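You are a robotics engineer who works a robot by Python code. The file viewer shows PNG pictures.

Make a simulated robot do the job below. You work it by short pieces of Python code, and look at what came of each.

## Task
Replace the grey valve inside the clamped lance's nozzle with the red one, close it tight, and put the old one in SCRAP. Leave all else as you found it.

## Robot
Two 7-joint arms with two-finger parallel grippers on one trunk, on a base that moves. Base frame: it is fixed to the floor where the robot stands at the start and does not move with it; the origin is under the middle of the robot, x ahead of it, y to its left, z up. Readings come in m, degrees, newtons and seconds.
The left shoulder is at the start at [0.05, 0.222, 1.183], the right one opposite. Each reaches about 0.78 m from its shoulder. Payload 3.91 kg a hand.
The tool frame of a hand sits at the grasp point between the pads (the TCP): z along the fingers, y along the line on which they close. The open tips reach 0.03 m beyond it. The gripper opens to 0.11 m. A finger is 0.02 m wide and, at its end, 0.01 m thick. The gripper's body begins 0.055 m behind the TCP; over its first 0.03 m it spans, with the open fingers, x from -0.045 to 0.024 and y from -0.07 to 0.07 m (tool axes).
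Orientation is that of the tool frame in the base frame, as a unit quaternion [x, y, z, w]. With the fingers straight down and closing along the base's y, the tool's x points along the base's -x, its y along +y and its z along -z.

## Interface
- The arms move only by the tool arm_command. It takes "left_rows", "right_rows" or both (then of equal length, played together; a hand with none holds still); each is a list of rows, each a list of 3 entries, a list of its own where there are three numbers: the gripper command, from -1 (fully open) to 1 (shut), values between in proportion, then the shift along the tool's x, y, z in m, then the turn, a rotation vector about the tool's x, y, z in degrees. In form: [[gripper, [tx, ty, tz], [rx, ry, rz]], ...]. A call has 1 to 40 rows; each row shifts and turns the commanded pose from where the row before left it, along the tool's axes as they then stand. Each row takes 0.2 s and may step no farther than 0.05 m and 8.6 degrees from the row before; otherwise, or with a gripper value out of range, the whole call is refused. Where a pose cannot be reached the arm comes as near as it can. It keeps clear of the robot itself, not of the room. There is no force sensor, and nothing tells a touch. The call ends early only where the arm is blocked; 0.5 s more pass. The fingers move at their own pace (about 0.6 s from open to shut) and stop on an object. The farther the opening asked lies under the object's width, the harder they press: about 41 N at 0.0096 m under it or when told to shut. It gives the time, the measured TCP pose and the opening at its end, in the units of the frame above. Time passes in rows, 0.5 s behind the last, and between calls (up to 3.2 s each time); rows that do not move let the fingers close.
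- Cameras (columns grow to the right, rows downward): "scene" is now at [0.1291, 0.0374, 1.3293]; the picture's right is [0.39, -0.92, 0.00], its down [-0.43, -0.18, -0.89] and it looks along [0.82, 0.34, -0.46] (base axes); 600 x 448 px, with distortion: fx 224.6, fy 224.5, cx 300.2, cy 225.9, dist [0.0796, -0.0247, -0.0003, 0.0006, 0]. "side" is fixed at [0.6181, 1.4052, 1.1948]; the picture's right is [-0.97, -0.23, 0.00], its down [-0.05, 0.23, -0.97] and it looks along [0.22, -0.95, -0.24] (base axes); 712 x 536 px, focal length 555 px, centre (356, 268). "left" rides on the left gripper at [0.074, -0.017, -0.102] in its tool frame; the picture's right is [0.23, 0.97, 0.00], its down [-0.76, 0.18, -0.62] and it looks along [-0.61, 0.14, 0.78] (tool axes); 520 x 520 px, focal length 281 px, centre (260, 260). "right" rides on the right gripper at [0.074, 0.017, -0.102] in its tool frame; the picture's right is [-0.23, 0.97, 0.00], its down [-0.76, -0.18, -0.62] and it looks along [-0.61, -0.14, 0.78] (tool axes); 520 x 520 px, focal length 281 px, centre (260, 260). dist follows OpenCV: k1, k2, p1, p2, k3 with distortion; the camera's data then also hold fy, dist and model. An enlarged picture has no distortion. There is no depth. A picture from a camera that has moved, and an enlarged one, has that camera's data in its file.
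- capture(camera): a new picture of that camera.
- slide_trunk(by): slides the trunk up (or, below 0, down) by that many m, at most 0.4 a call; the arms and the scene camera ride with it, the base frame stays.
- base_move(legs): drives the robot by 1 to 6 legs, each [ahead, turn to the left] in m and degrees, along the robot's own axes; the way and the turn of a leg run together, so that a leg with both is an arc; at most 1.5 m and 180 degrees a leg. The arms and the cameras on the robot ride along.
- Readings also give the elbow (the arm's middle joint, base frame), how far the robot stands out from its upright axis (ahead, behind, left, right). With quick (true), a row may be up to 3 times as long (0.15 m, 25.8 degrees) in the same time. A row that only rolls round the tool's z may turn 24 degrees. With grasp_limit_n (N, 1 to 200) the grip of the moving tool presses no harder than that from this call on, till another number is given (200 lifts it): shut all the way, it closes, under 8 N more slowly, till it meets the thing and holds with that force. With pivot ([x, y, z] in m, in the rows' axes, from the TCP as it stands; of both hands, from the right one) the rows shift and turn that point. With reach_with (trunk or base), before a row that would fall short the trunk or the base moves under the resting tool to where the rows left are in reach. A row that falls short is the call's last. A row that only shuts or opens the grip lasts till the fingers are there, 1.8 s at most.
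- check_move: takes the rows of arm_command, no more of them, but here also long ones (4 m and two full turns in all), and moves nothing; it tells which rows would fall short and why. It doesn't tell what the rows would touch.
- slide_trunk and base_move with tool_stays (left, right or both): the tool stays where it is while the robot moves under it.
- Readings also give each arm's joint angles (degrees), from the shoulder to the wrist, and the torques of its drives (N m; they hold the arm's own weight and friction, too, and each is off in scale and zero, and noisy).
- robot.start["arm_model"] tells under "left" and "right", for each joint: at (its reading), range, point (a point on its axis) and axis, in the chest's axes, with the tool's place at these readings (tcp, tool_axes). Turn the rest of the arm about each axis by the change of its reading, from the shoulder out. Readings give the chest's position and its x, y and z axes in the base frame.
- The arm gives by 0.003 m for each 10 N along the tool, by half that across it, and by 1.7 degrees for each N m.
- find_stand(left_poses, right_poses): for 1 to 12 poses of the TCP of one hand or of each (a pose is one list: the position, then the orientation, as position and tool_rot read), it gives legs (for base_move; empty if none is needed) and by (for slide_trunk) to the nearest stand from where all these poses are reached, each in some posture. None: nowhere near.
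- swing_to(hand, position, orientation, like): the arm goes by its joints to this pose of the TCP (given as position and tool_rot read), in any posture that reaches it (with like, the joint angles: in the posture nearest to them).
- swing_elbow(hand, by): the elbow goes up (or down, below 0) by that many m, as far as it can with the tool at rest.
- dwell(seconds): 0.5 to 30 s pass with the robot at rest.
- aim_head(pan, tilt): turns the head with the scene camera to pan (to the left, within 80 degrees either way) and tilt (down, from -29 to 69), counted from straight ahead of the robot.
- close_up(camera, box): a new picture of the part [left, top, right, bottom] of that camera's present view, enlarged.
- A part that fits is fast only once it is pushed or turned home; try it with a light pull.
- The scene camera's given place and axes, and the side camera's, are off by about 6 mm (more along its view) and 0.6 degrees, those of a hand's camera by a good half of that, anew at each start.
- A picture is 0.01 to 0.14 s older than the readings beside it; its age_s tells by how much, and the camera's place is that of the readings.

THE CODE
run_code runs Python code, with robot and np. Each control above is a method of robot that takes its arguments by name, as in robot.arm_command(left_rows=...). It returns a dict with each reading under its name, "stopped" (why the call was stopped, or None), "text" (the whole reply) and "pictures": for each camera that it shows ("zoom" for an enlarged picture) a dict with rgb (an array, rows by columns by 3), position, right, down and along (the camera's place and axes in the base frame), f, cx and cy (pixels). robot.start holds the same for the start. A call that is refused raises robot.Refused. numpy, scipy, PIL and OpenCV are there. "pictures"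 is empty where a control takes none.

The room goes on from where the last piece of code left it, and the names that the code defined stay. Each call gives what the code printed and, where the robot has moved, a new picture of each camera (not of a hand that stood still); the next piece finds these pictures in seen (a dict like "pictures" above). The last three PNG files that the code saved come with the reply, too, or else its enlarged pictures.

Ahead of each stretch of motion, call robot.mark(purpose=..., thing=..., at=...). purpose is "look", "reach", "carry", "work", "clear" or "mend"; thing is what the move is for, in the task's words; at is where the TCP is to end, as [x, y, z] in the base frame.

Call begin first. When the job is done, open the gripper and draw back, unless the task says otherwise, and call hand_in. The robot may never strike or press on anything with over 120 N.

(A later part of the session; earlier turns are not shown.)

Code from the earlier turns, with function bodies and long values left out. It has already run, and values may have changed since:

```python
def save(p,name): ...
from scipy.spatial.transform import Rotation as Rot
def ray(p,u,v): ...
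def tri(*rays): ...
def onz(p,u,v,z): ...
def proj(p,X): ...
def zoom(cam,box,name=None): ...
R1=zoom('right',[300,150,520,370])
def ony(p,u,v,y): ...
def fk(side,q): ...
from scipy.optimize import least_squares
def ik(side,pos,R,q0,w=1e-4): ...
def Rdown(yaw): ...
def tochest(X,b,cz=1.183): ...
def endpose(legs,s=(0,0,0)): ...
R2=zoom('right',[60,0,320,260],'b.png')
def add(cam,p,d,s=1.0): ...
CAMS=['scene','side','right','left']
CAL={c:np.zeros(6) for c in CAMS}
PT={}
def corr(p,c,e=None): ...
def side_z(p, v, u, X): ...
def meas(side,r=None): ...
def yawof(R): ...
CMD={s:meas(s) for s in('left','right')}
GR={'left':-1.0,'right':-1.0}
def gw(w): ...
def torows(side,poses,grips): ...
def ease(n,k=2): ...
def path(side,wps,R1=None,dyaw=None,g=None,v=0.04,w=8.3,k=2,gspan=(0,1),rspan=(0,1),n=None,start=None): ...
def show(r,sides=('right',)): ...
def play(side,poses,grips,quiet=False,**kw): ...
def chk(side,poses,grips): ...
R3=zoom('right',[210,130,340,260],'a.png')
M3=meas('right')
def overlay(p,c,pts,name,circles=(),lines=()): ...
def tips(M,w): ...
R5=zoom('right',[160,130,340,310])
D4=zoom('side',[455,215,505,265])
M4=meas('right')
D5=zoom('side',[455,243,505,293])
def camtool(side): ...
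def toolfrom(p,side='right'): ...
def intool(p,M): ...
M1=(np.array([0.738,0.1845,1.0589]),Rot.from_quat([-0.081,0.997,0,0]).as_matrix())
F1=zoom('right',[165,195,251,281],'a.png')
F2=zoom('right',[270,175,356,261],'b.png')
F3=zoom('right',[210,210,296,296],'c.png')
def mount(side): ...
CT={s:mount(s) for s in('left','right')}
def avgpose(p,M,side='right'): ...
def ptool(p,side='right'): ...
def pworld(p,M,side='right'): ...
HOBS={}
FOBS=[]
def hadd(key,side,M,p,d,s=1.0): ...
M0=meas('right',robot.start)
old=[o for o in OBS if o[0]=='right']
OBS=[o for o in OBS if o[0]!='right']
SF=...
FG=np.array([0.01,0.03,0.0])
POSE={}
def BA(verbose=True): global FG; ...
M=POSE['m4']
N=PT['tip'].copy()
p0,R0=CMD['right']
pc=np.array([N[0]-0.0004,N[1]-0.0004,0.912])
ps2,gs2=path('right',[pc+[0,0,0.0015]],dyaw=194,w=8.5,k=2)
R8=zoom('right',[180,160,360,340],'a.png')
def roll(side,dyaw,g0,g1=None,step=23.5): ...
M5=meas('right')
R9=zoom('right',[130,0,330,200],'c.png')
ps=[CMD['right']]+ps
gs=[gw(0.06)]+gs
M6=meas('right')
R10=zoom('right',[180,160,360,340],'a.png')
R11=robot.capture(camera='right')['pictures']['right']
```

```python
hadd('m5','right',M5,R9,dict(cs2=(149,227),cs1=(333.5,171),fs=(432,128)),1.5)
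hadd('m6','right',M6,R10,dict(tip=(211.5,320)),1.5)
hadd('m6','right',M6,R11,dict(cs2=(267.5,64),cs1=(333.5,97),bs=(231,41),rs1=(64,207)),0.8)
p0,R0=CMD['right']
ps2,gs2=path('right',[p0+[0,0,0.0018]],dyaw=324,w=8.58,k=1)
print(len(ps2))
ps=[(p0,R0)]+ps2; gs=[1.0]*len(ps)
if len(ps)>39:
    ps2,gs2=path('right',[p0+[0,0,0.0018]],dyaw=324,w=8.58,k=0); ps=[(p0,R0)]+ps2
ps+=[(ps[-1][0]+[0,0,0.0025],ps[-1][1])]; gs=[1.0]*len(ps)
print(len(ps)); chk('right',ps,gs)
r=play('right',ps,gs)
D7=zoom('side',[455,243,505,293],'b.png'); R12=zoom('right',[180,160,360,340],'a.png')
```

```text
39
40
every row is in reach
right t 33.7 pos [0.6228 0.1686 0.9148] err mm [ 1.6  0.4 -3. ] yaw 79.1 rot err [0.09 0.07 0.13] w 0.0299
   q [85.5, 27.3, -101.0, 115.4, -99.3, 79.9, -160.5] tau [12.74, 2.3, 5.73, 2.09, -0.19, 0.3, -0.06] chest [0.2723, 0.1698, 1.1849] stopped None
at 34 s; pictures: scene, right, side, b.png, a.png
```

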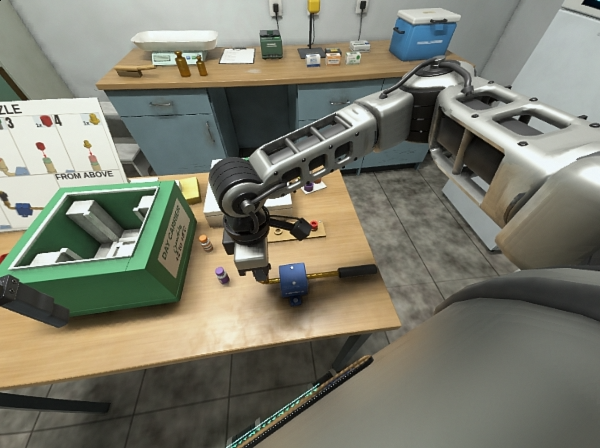

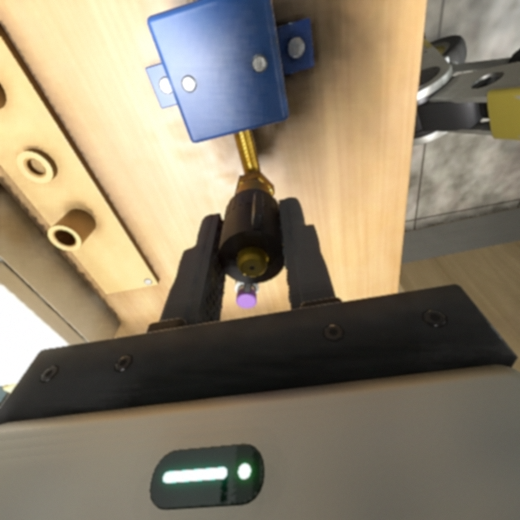

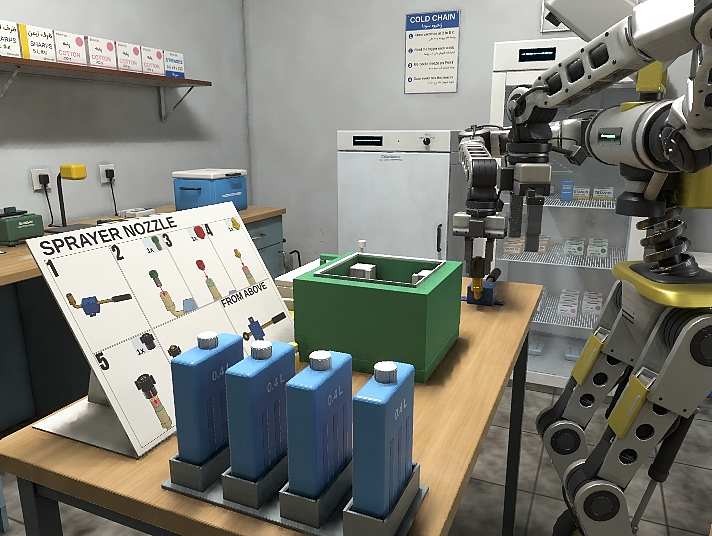

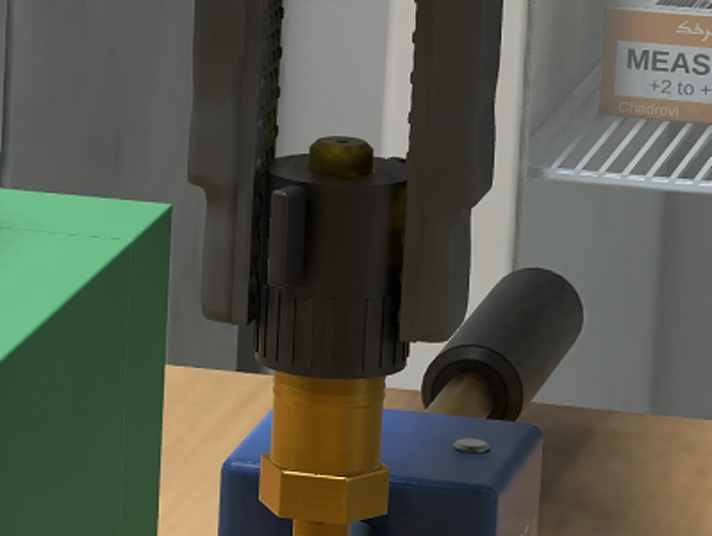

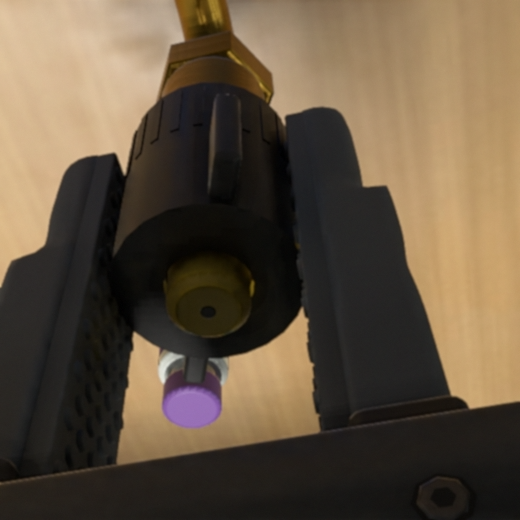

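```python
p0,R0=CMD['right']
p1=p0-[0,0,0.003]
ps=[(p1,R0),(p1,R0)]; gs=[1.0,gw(0.06)]
CMDs=CMD['right']; CMD['right']=(p1,R0)
a,b=roll('right',-239,gw(0.06)); ps+=a; gs+=b
ps+=[ps[-1]]; gs+=[gw(0.06)]
CMD['right']=CMDs
r=play('right',ps,gs)
M7=meas('right'); R13=zoom('right',[180,160,360,340],'a.png'); R14=robot.capture(camera='right')['pictures']['right']; save(R14,'c.png')
p0,R0=CMD['right']
ps2,gs2=path('right',[p0+[0,0,0.0014]],dyaw=239,w=8.58,k=1)
ps=[(p0,R0)]+ps2
ps+=[(ps[-1][0]+[0,0,0.0025],ps[-1][1])]; gs=[1.0]*len(ps)
r=play('right',ps,gs)
D8=zoom('side',[455,243,505,293],'b.png')
```

```text
right t 37.1 pos [0.6223 0.1678 0.9126] err mm [ 1.1 -0.4 -2.2] yaw -160.3 rot err [ 0.23  0.04 -0.3 ] w 0.0597
   q [71.2, 28.3, -85.9, 115.6, -107.0, 92.4, 76.0] tau [10.9, 0.88, 4.84, 3.57, -0.04, 0.08, -0.03] chest [0.2723, 0.1715, 1.1824] stopped None
right t 43.7 pos [0.6219 0.1683 0.9144] err mm [ 0.7  0.1 -4.3] yaw 79.3 rot err [-0.   -0.    0.29] w 0.0298
   q [85.1, 27.2, -101.0, 115.4, -99.7, 79.9, -160.4] tau [13.01, -0.64, 5.97, 3.1, -0.37, 0.03, -0.05] chest [0.2722, 0.1695, 1.1844] stopped None
at 44 s; pictures: scene, side, a.png, c.png, b.png
```

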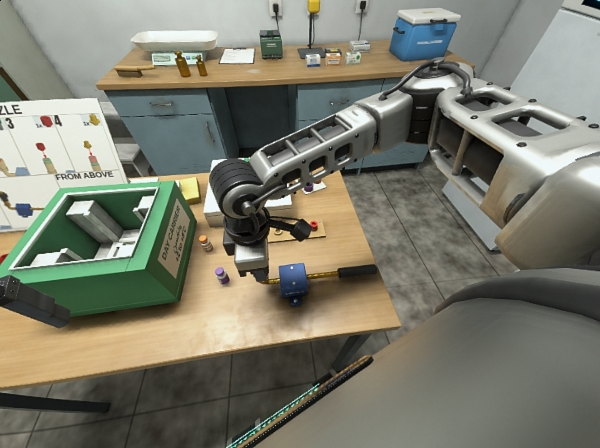

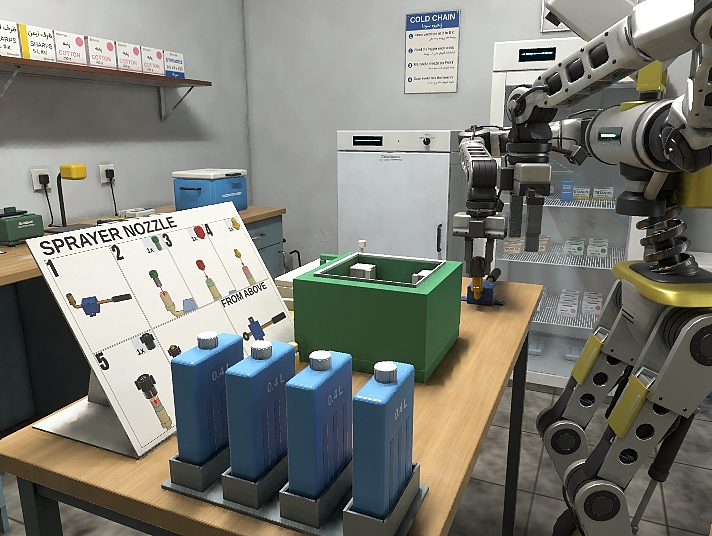

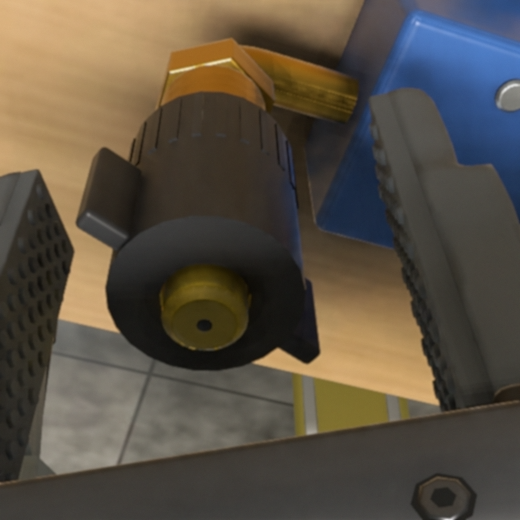

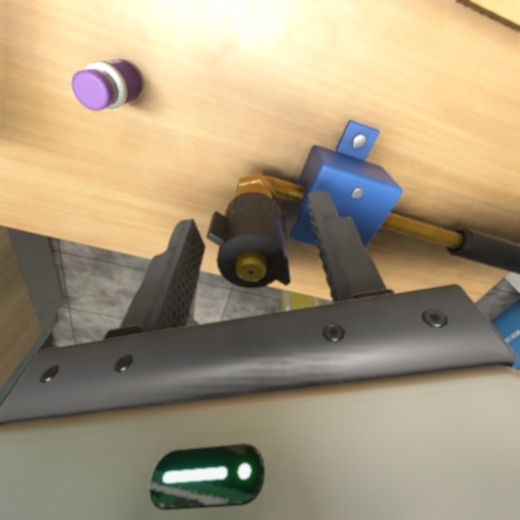

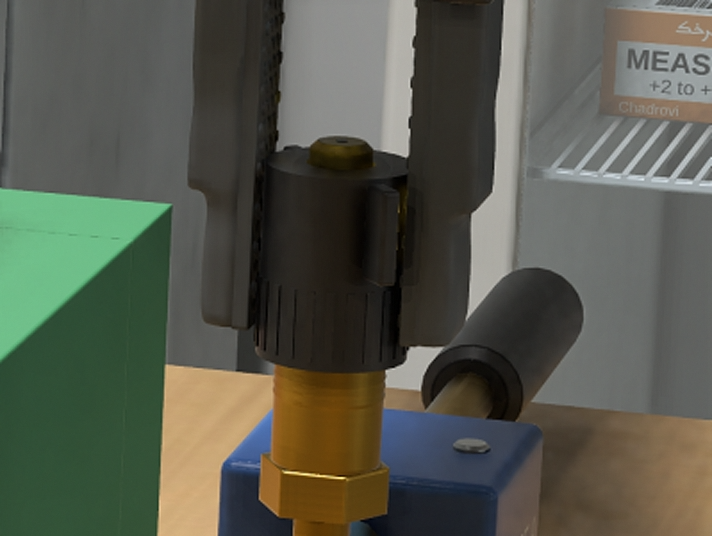

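```python
hadd('m7','right',M7,R13,dict(tip=(204,325)),1.5)
hadd('m7','right',M7,R14,dict(cs2=(357.5,193),bs=(359,141)),0.8)
def screw(side,dyaw,dz0,dz1,step=14.0):
    """slow rows with the shift at both ends, pure rolls between"""
    p,R=CMD[side]; sg=np.sign(dyaw); a=abs(dyaw)
    m=int(np.ceil((a-24)/step)); angs=np.cumsum([4,8]+[(a-24)/m]*m+[8,4])
    dz=np.cumsum([dz0/2,dz0/2]+[0]*m+[dz1/2,dz1/2])
    return [(p+[0,0,z],Rot.from_euler('z',sg*t,degrees=True).as_matrix()@R) for t,z in zip(angs,dz)]
def regrip(dyaw,dz,g=gw(0.06)):
    p0,R0=CMD['right']; p1=p0+[0,0,dz]
    ps=[(p1,R0),(p1,R0)]; gs=[GR['right'],g]
    CMD['right']=(p1,R0); a,b=roll('right',dyaw,g); CMD['right']=(p0,R0)
    return play('right',ps+a,gs+b)
r=regrip(-330,-0.0025)
M8=meas('right'); R15=zoom('right',[180,160,360,340],'a.png'); R16=robot.capture(camera='right')['pictures']['right']; save(R16,'c.png')
ps=[CMD['right']]+screw('right',334,0.001,0.001)
ps+=[(ps[-1][0]+[0,0,0.0025],ps[-1][1])]; gs=[1.0]*len(ps)
chk('right',ps,gs)
r=play('right',ps,gs)
D9=zoom('side',[455,243,505,293],'b.png')
```

```text
right t 48.0 pos [0.6223 0.1676 0.9125] err mm [ 1.1 -0.6 -3.7] yaw -251.2 rot err [ 0.28 -0.2  -0.2 ] w 0.0599
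   q [63.1, 27.1, -77.2, 115.7, -111.8, 99.6, 164.5] tau [10.52, -0.61, 4.44, 4.24, -0.14, 0.07, 0.03] chest [0.2722, 0.1694, 1.1814] stopped None
every row is in reach
right t 54.4 pos [0.6221 0.1691 0.9173] err mm [ 0.9  0.9 -3.4] yaw 83.2 rot err [0.43 0.38 0.19] w 0.0298
   q [86.6, 27.3, -101.7, 115.6, -98.3, 79.0, -164.4] tau [10.91, -0.01, 5.07, 2.73, -0.1, 0.18, 0.06] chest [0.2716, 0.1701, 1.1835] stopped None
at 54 s; pictures: scene, right, side, a.png, c.png, b.png
```

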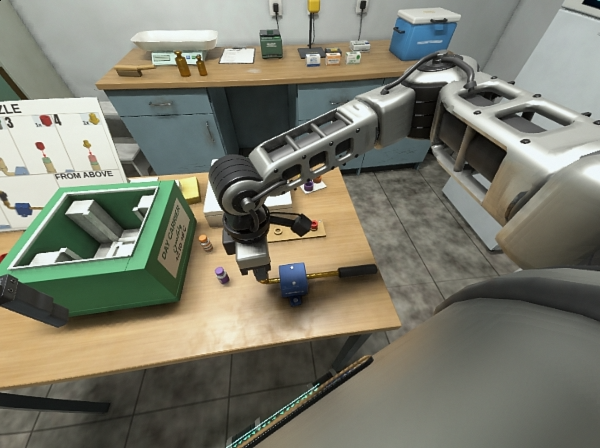

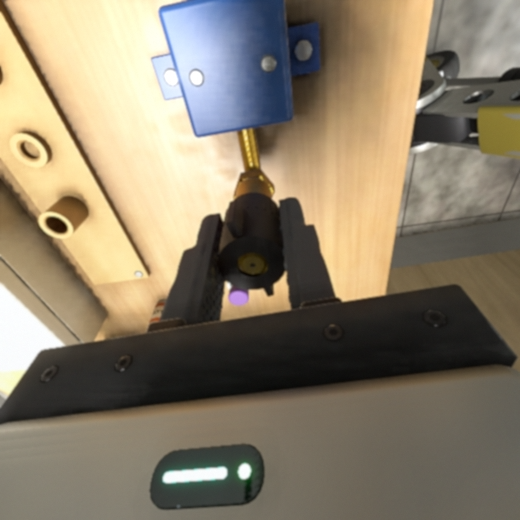

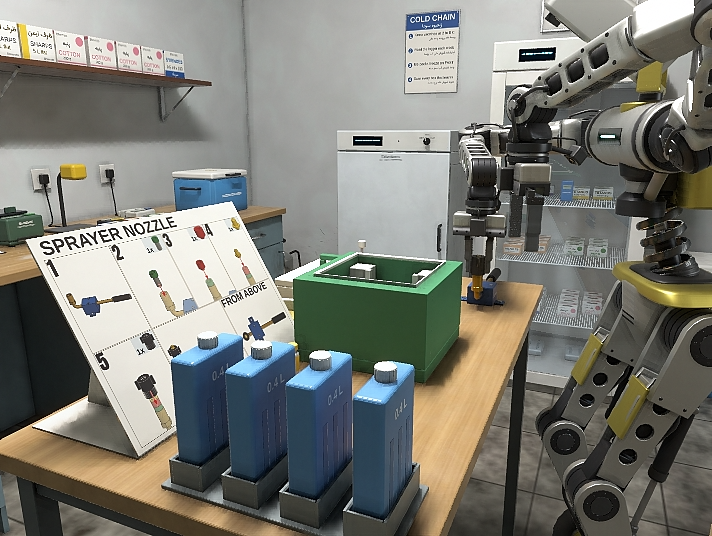

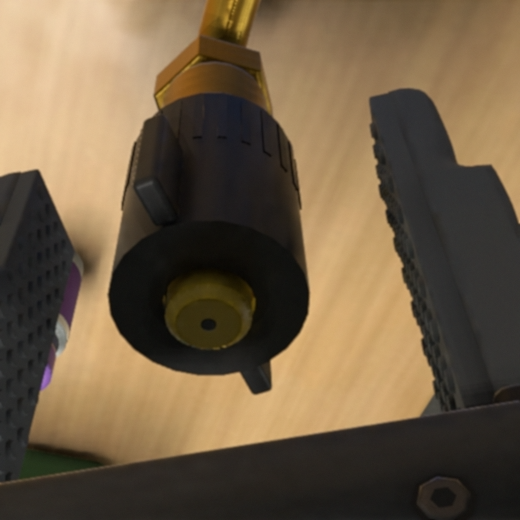

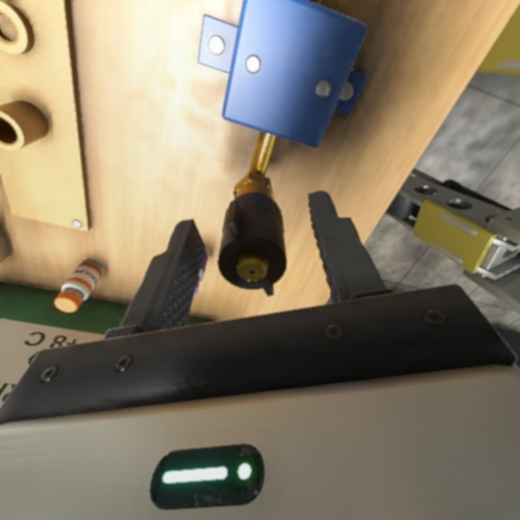

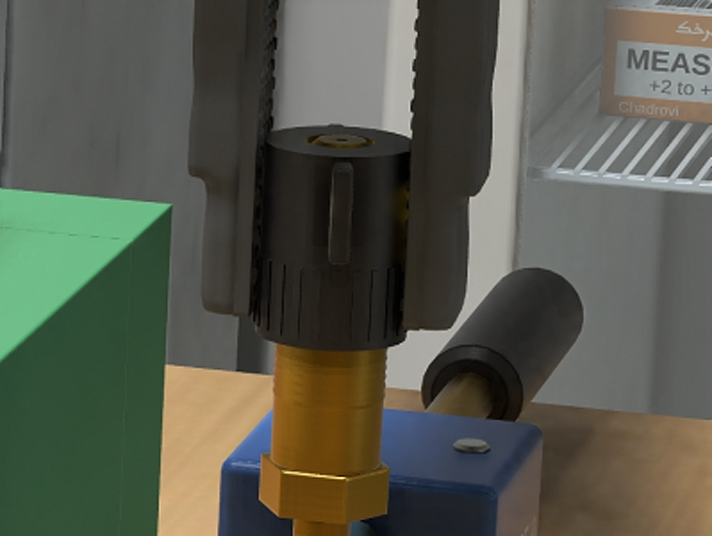

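```python
hadd('m8','right',M8,R15,dict(tip=(208.5,324)),1.5)
hadd('m8','right',M8,R16,dict(cs2=(253,64),cs1=(323,89),bs=(217,45),rs1=(76.5,224)),0.8)
BA()
CAPOFF=meas('right')
CMD['right']=(CMD['right'][0]+[0.0008,0,-0.0032],CMD['right'][1])
u=(PT['cup']-PT['r3'])*[1,1,0]; u/=np.linalg.norm(u)
CAPSPOT=PT['cup']+0.049*u; print(CAPSPOT)
robot.mark(purpose='carry',thing="the nozzle's cap (to the rack)",at=[CAPSPOT[0],CAPSPOT[1],0.841])
p0,R0=CMD['right']
ps,gs=path('right',[p0+[0,0,0.056]],v=0.009,k=2)
ps2,gs2=path('right',[p0+[0.03,0.005,0.064],[CAPSPOT[0]-0.03,CAPSPOT[1]-0.005,0.94],[CAPSPOT[0],CAPSPOT[1],0.875]],R1=Rdown(-5),start=ps[-1],k=1,rspan=(0,0.9))
print(len(ps),len(ps2)); chk('right',ps+ps2,gs+gs2)
r=play('right',ps+ps2,gs+gs2)
D10=zoom('side',[455,243,505,293],'b.png'); R17=zoom('right',[160,100,360,300],'a.png'); S3=zoom('scene',[235,240,295,290],'c.png')
```

```text
cost 37.437881997102146 281 FG [0.0097 0.0301 0.0007]
scene [-10.    2.8  -8.6] [-0.71 -0.22 -0.12] [1.7 1.9 1.8]
side [0.1 1.7 1.3] [-0.11  0.13 -0.03] [4.4 4.5 4.2]
right [ 3.7 -2.3 -1.1] [-0.06  0.05  0.28] [0.2 0.5 0.8]
left [-0. -0.  0.] [ 0. -0. -0.] [3. 3. 3.]
bs [0.6502 0.0972 0.8061] [0.3 0.3 1. ]
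cs1 [0.5905 0.1088 0.8443] [0.3 0.3 0.9]
cs2 [0.6278 0.1016 0.844 ] [0.3 0.3 0.9]
cup [0.7754 0.15   0.8349] [0.6 0.5 1.3]
fs [0.5679 0.113  0.8068] [0.3 0.3 0.9]
r2 [0.766  0.1005 0.8131] [0.5 0.5 1.1]
r3 [0.7568 0.0516 0.8123] [0.5 0.5 1.1]
red [0.7469 0.0029 0.8271] [0.6 0.6 1.1]
rs1 [0.7692 0.2303 0.8077] [0.8 0.6 1.4]
rs2 [ 0.7641 -0.0236  0.8083] [0.7 0.7 1.3]
tip [0.6213 0.1689 0.924 ] [0.2 0.2 0.7]
[0.7845 0.1981 0.8349]
9 13
every row is in reach
right t 59.2 pos [0.7839 0.199  0.8751] err mm [-0.6  0.9  0.1] yaw -4.9 rot err [0.24 0.22 0.07] w 0.0298
   q [81.1, 14.1, -99.7, 69.1, -93.5, 75.9, -109.7] tau [14.61, -0.05, 4.85, 3.06, -0.12, 0.06, 0.03] chest [0.2722, 0.1702, 1.1838] stopped None
at 59 s; pictures: scene, right, side, b.png, a.png, c.png
```

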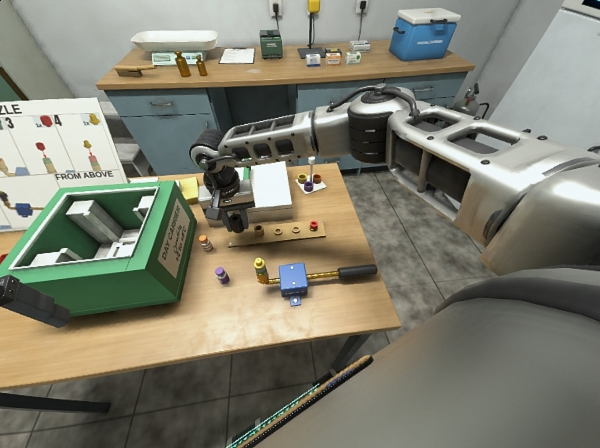

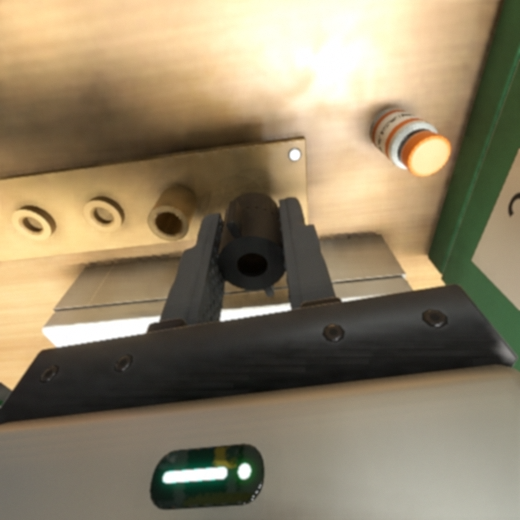

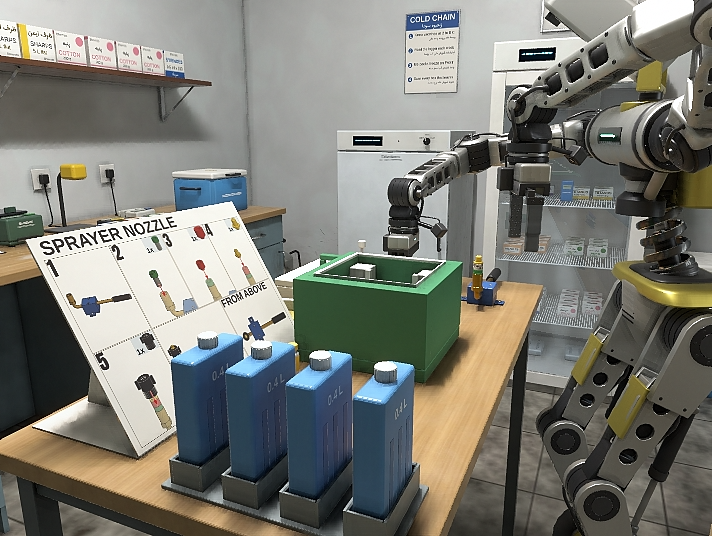

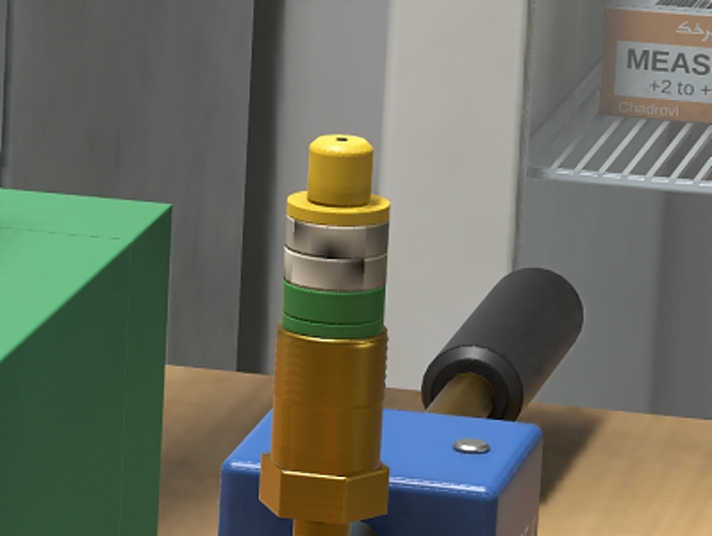

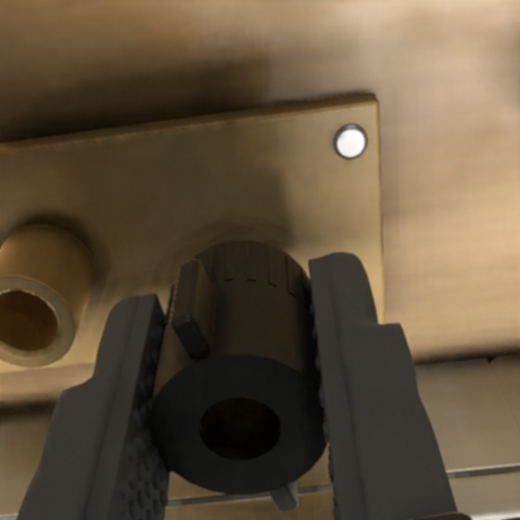

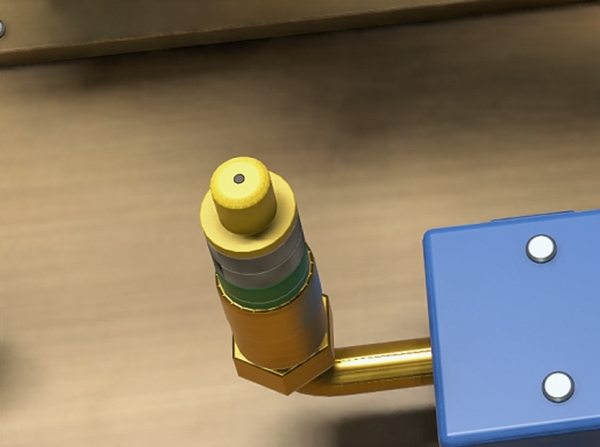

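```python
M9=meas('right')
R18=zoom('right',[0,150,130,280],'a.png'); R19=zoom('right',[110,160,210,260],'b.png')
add('scene',S3,dict(tip=(239,178),cs2=(541,248),cs1=(558,386)),2)
d=corr(D10,'side'); T=PT['tip']
for nm,u,v in (('tip top',342,139),('tip L',309,160),('tip R',373,162),('flange top L',287,201),('flange top R',391,206),('flange bot L',286,214),('grey bot L',284,278),('grey bot R',387,283),('green bot L',282,326),('green bot R',385,330),('body L',276,340),('body R',388,345)):
    print(nm,side_z(d,v,u,T))
```

```text
tip top [0.6216 0.1689 0.9246]
tip L [0.6281 0.1689 0.9198]
tip R [0.6151 0.1689 0.9201]
flange top L [0.6321 0.1689 0.9109]
flange top R [0.6109 0.1689 0.9109]
flange bot L [0.6322 0.1689 0.9081]
grey bot L [0.6319 0.1689 0.8943]
grey bot R [0.6108 0.1689 0.8944]
green bot L [0.6318 0.1689 0.884 ]
green bot R [0.6107 0.1689 0.8843]
body L [0.6328 0.1689 0.8809]
body R [0.6099 0.1689 0.8811]
at 59 s; pictures: a.png, b.png
```

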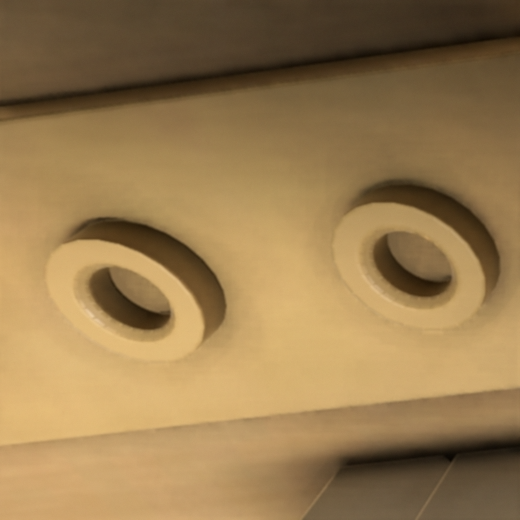

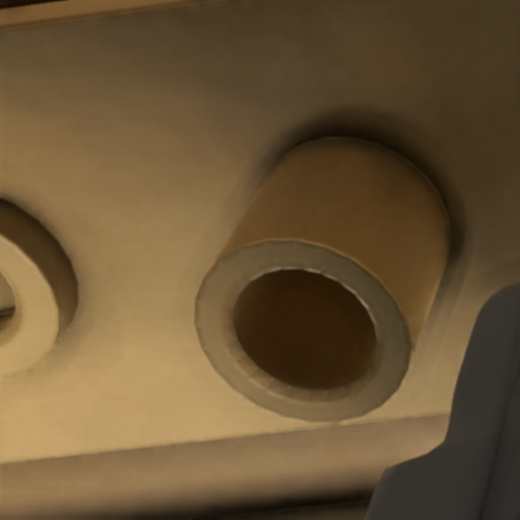

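```python
hadd('m9','right',M9,R18,dict(r3=(126,298),r2=(411,264)),2)
hadd('m9','right',M9,R19,dict(cup=(304,328)),2.5)
hadd('m9','right',M9,R17,dict(rs1=(350.5,142)),1.5)
BA()
def hview(p,key,side='right'): return pworld(p,POSE[key],side)
r2=PT['r2'];r3=PT['r3']
overlay(hview(R18,'m9'),'right',[r2,r3],'a.png',circles=[(r2,0.0105),(r2,0.0065),(r2,0.005),(r2-[0,0,0.006],0.0105),(r3,0.0105),(r3,0.0065),(r3-[0,0,0.006],0.0105),(r3-[0,0,0.006],0.005)])
M=POSE['m9']
overlay(hview(R17,'m9'),'right',[],'b.png',circles=[(M[0]+M[1]@[0,0,0.0347],0.0153),(M[0]+M[1]@[0,0,-0.0055],0.0153),([*CAPSPOT[:2],0.8065],0.0153)])
```

```text
res (0, 'scene', 'cup') [0.3 2.3]
cost 40.39637547310244 307 FG [0.0097 0.0301 0.0007]
scene [-10.3   3.   -8.4] [-0.71 -0.2  -0.16] [1.6 1.7 1.7]
side [0.2 1.7 1.3] [-0.11  0.12 -0.03] [4.4 4.5 4.2]
right [ 3.7 -2.3 -1.1] [-0.06  0.05  0.28] [0.2 0.5 0.7]
left [ 0. -0. -0.] [ 0.  0. -0.] [3. 3. 3.]
bs [0.6502 0.0972 0.8061] [0.3 0.3 0.9]
cs1 [0.5905 0.1087 0.8443] [0.3 0.3 0.8]
cs2 [0.6278 0.1016 0.844 ] [0.2 0.3 0.9]
cup [0.7755 0.15   0.8344] [0.5 0.4 1.1]
fs [0.5679 0.113  0.8068] [0.3 0.3 0.9]
r2 [0.7662 0.1005 0.8128] [0.4 0.4 1. ]
r3 [0.7566 0.0516 0.8128] [0.4 0.5 1. ]
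red [0.7469 0.0029 0.8271] [0.5 0.5 1.1]
rs1 [0.7693 0.2302 0.8075] [0.6 0.4 1.2]
rs2 [ 0.7641 -0.0236  0.8083] [0.6 0.7 1.2]
tip [0.6213 0.1689 0.924 ] [0.2 0.2 0.7]
at 59 s; pictures: a.png, b.png
```

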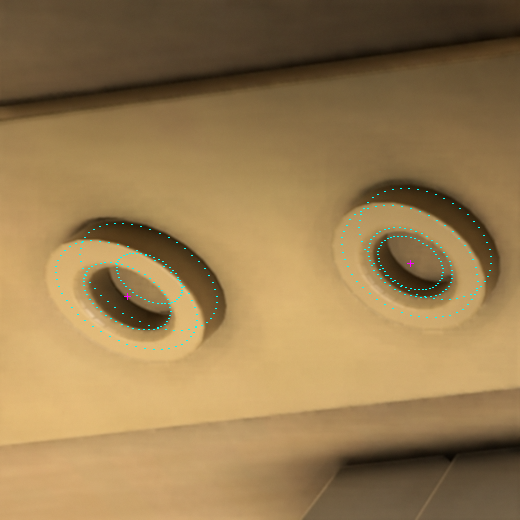

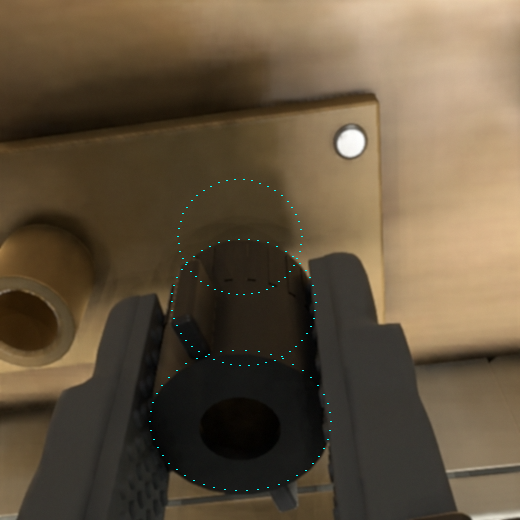

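```python
CAPSPOT=np.array([CAPSPOT[0],CAPSPOT[1]+0.001,0.841])
ps,gs=path('right',[CAPSPOT],v=0.01,k=2)
r=play('right',ps,gs)
CAPDOWN=meas('right'); CAPCMD=CMD['right']
R20=zoom('right',[160,100,360,300],'a.png')
robot.mark(purpose='clear',thing="the nozzle's cap",at=[CAPSPOT[0],CAPSPOT[1],0.89])
p0,R0=CMD['right']
ps,gs=[(p0,R0)],[gw(0.040)]; GR['right']=gw(0.04)
a,b=path('right',[p0+[0,0,0.05]],v=0.02,k=1)
r=play('right',ps+a,gs+b)
R21=zoom('right',[160,100,360,300],'b.png'); M10=meas('right')
N=PT['tip'].copy()
robot.mark(purpose='reach',thing="the nozzle's yellow tip",at=[N[0],N[1],0.9428])
ps,gs=path('right',[[0.76,0.195,0.94],[0.66,0.176,0.976],[N[0],N[1],0.966]],R1=Rdown(-5),g=gw(0.028),v=0.04,k=1)
r=play('right',ps,gs)
R22=zoom('right',[200,160,310,270],'c.png'); M11=meas('right')
```

```text
right t 60.6 pos [0.7838 0.1991 0.8417] err mm [-0.7 -0.   0.7] yaw -4.8 rot err [0.25 0.45 0.19] w 0.0298
   q [77.8, 12.5, -100.9, 65.4, -95.1, 72.9, -111.0] tau [13.51, -0.97, 3.93, 2.59, -0.14, -0.04, 0.04] chest [0.2721, 0.1702, 1.1838] stopped None
right t 62.2 pos [0.7836 0.2007 0.8906] err mm [-0.9  1.6 -0.4] yaw -4.9 rot err [0.13 0.34 0.07] w 0.0399
   q [82.7, 14.6, -98.8, 70.3, -92.8, 77.5, -109.2] tau [14.67, 0.03, 4.81, 2.39, -0.02, 0.2, -0.07] chest [0.2721, 0.1702, 1.1837] stopped None
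right t 64.2 pos [0.6213 0.1697 0.9667] err mm [-0.   0.8  0.7] yaw -4.8 rot err [0.23 0.1  0.19] w 0.0279
   q [91.3, 27.9, -96.7, 117.3, -91.7, 83.8, -76.4] tau [10.84, -0.16, 5.2, 2.26, 0.01, 0.14, -0.06] chest [0.2726, 0.1708, 1.1835] stopped None
at 64 s; pictures: scene, right, side, a.png, b.png, c.png
```

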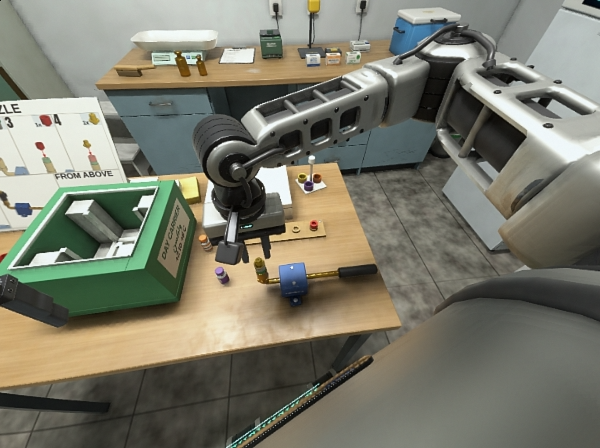

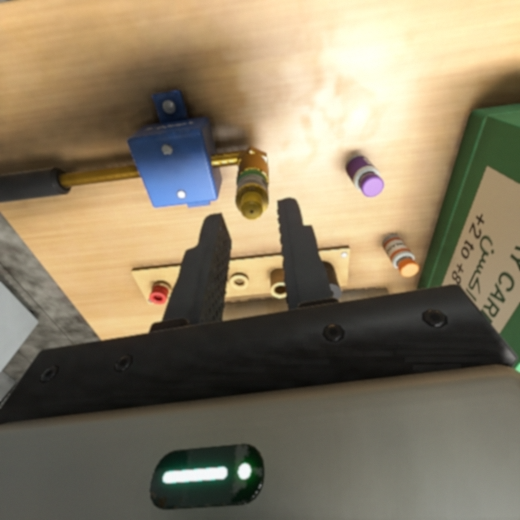

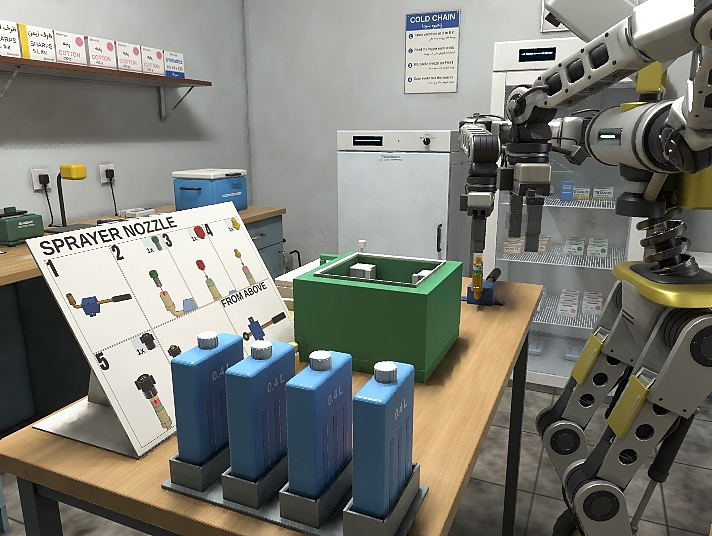

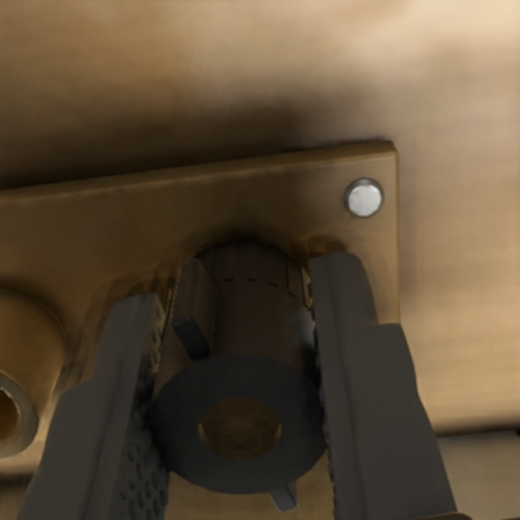

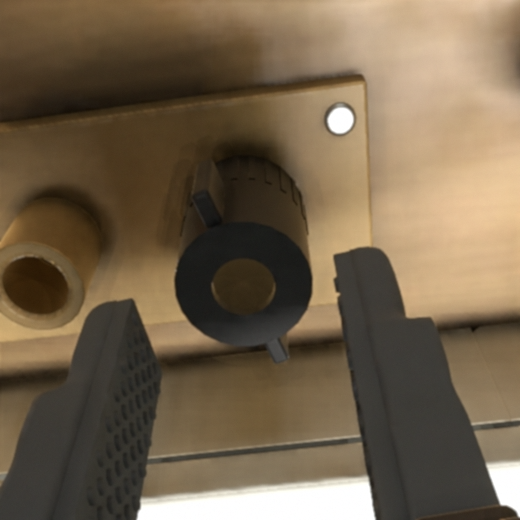

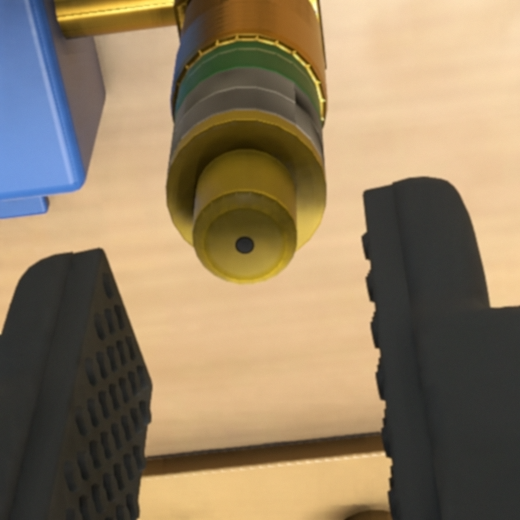

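```python
R23=zoom('right',[120,80,250,210],'a.png'); D11=zoom('side',[455,235,505,285],'b.png')
hadd('m11','right',M11,R22,dict(tip=(244.5,245)),1.5)
hadd('m10','right',M10,R21,dict(rs1=(340,119),cup=(36,285)),2)
for sx,sy,uv in((1,-1,(102,249)),(-1,-1,(152,383)),(1,1,(363,191))): FOBS.append(('right',{k:R22[k] for k in('f','cx','cy')},sx,sy,0.0279,uv,2))
BA(False)
M=POSE['m11']; print(M[0],'tip in tool',M[1].T@(PT['tip']-M[0]),'tip-TCP',PT['tip']-M[0],'tilt',M[1][:,2]); print(CAL['right'],FG,PT['tip'])
overlay(D11,'side',tips(M,0.0279),'b.png')
overlay(hview(R23,'m11'),'right',[PT[k] for k in('cs1','cs2','fs')],'a.png')
```

```text
res (0, 'scene', 'cup') [0.2 2.4]
[0.6215 0.17   0.9663] tip in tool [-0.0001 -0.0012  0.0422] tip-TCP [-0.0001 -0.0011 -0.0422] tilt [-0.0016  0.0034 -1.    ]
[ 0.0037 -0.0023 -0.0011 -0.001   0.0013  0.0044] [0.0096 0.0301 0.0008] [0.6214 0.1689 0.9241]
at 64 s; pictures: b.png, a.png
```

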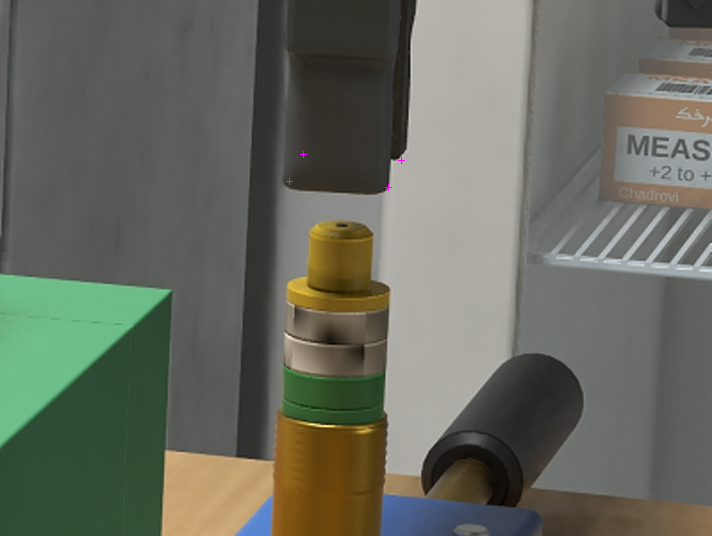

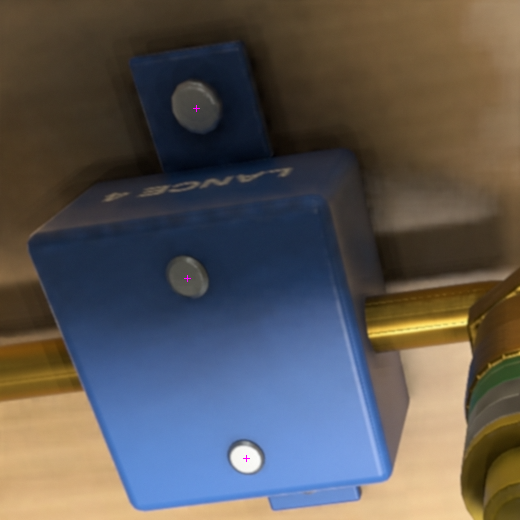

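```python
hadd('m11','right',M11,R23,dict(fs=(196,107),cs1=(187.5,277),cs2=(246,457.5)),1.5)
N=PT['tip'].copy()
CMD['right']=(M[0].copy(),Rot.from_rotvec([0.2,0.2,0.1],degrees=True).as_matrix()@Rdown(-5))
ps,gs=path('right',[[N[0],N[1],0.9432]],R1=Rdown(-5),g=gw(0.022),v=0.008,k=2)
r=play('right',ps,gs)
M12=meas('right'); R24=zoom('right',[205,175,305,275],'a.png'); D12=zoom('side',[455,235,505,285],'b.png')
def intool_z(p,uv,z,side='right'):
    o,d=ray(corr(ptool(p,side),side),*uv); return o+d*(z-o[2])/d[2]
def toverlay(p,name,pts=(),circles=(),side='right'): overlay(ptool(p,side),side,pts,name,circles=circles)
toverlay(R24,'a.png',pts=[[0,0,0.019]],circles=[([0,0,0.032],0.0105)])
```

```text
right t 65.6 pos [0.6215 0.1697 0.9441] err mm [0.1 0.8 0.9] yaw -4.8 rot err [0.24 0.22 0.19] w 0.0221
   q [88.8, 27.8, -98.7, 116.9, -95.1, 82.0, -76.4] tau [11.05, 0.57, 5.26, 2.84, -0.03, 0.14, 0.03] chest [0.2726, 0.1708, 1.1835] stopped None
at 66 s; pictures: scene, right, side, b.png, a.png
```

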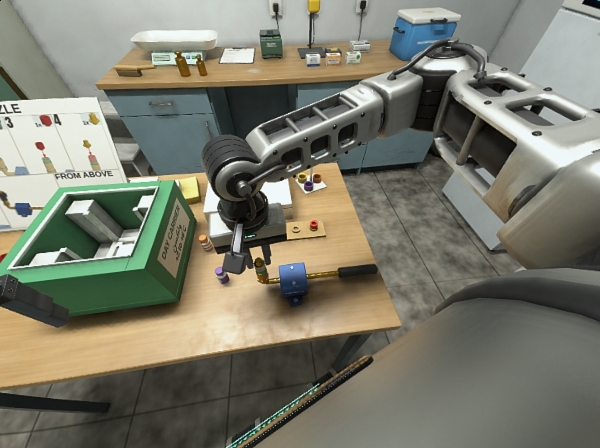

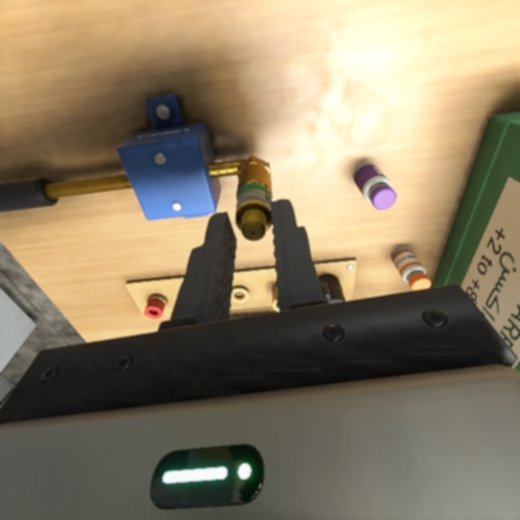

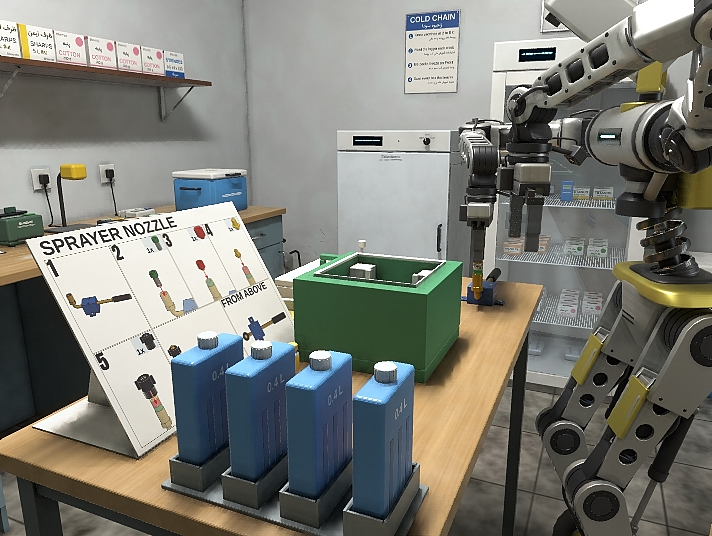

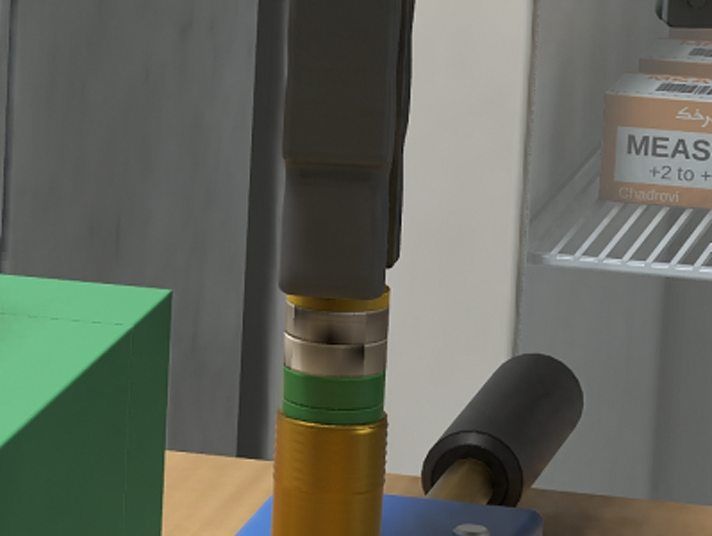

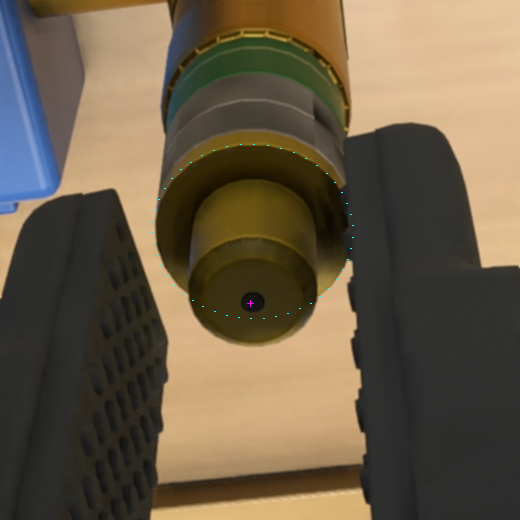

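```python
r2=PT['r2'].copy(); r3=PT['r3'].copy()
p0,R0=CMD['right']
r=play('right',[(p0,R0)],[1.0],grasp_limit_n=25)
R25=zoom('right',[205,175,305,275],'c.png'); TIPGRIP=CMD['right']; TIPM=meas('right')
robot.mark(purpose='carry',thing="the yellow tip (to a ring of the rack)",at=[r2[0],r2[1],0.8478])
ps,gs=path('right',[p0+[0,0,0.018]],v=0.005,k=2)
r=play('right',ps,gs)
M13=meas('right'); R26=zoom('right',[205,155,305,255],'a.png'); D13=zoom('side',[455,235,505,285],'b.png')
```

```text
right t 66.6 pos [0.6214 0.1697 0.9441] err mm [0.  0.8 0.9] yaw -4.8 rot err [0.24 0.22 0.19] w 0.0115
   q [88.8, 27.8, -98.7, 116.9, -95.1, 82.0, -76.4] tau [11.4, 0.24, 5.07, 2.69, -0.09, 0.1, 0.05] chest [0.2726, 0.1708, 1.1835] stopped None
right t 68.0 pos [0.6217 0.169  0.9605] err mm [ 0.3  0.1 -0.7] yaw -4.8 rot err [0.24 0.22 0.19] w 0.0115
   q [90.5, 28.1, -97.0, 117.3, -92.6, 83.5, -76.6] tau [11.58, 0.95, 5.1, 2.87, -0.05, 0.18, 0.05] chest [0.2725, 0.1708, 1.1835] stopped None
at 68 s; pictures: scene, right, side, c.png, a.png, b.png
```

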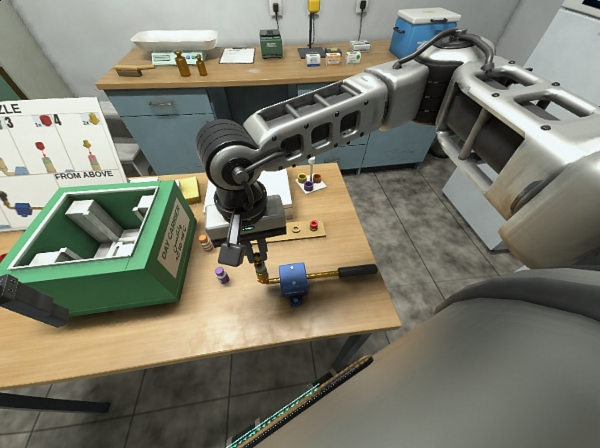

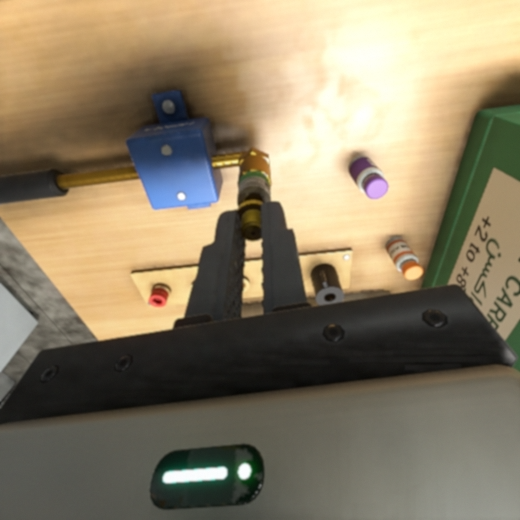

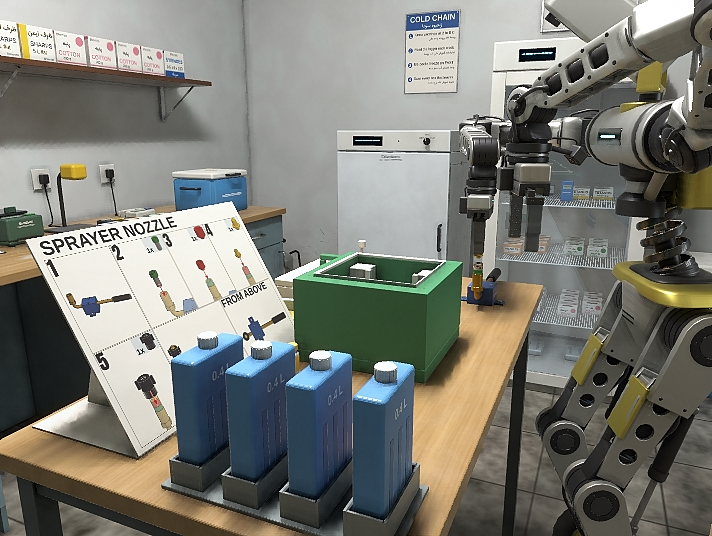

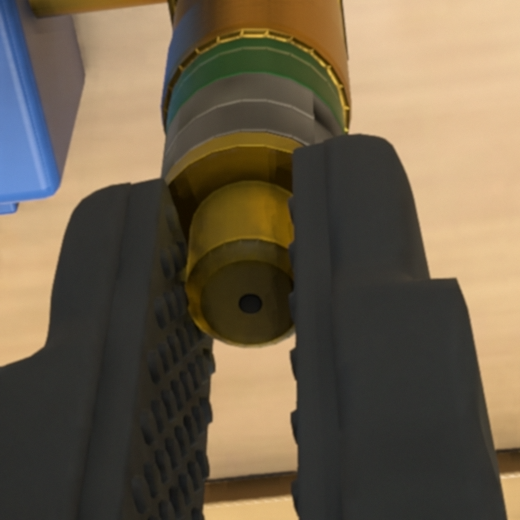

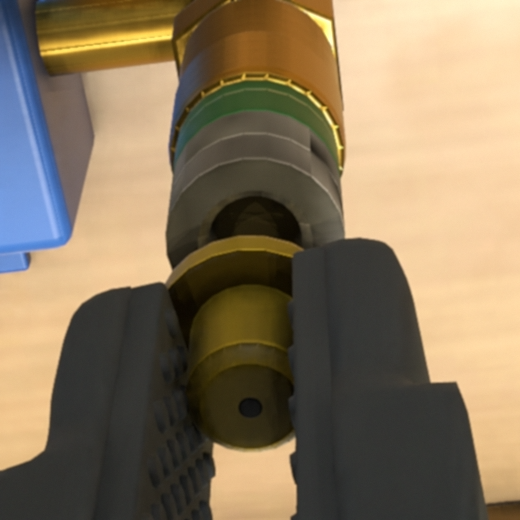

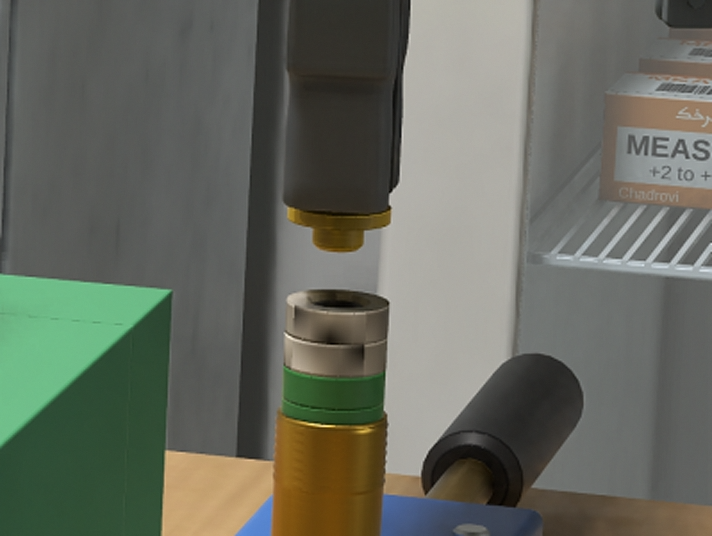

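```python
print(intool_z(R26,(250.5,407),0.019))
p0,R0=CMD['right']
ps,gs=path('right',[p0+[0.04,-0.015,0.004],[r2[0]-0.02,r2[1]+0.008,0.915],[r2[0],r2[1],0.875],[r2[0],r2[1],0.862]],v=0.035,k=2)
r=play('right',ps,gs)
M14=meas('right'); R27=zoom('right',[205,155,305,255],'a.png'); R28=zoom('right',[0,120,220,340],'b.png'); R29=zoom('right',[290,100,520,330],'c.png')
```

```text
[0.    0.    0.019]
right t 70.2 pos [0.7682 0.0999 0.8628] err mm [ 1.9 -0.8  0.8] yaw -4.8 rot err [-0.01 -0.23  0.19] w 0.0115
   q [80.7, 32.7, -101.6, 86.9, -97.3, 73.1, -109.7] tau [13.23, 1.04, 5.2, 3.27, -0.12, 0.12, 0.1] chest [0.2715, 0.17, 1.1845] stopped None
at 70 s; pictures: scene, right, side, a.png, b.png, c.png
```

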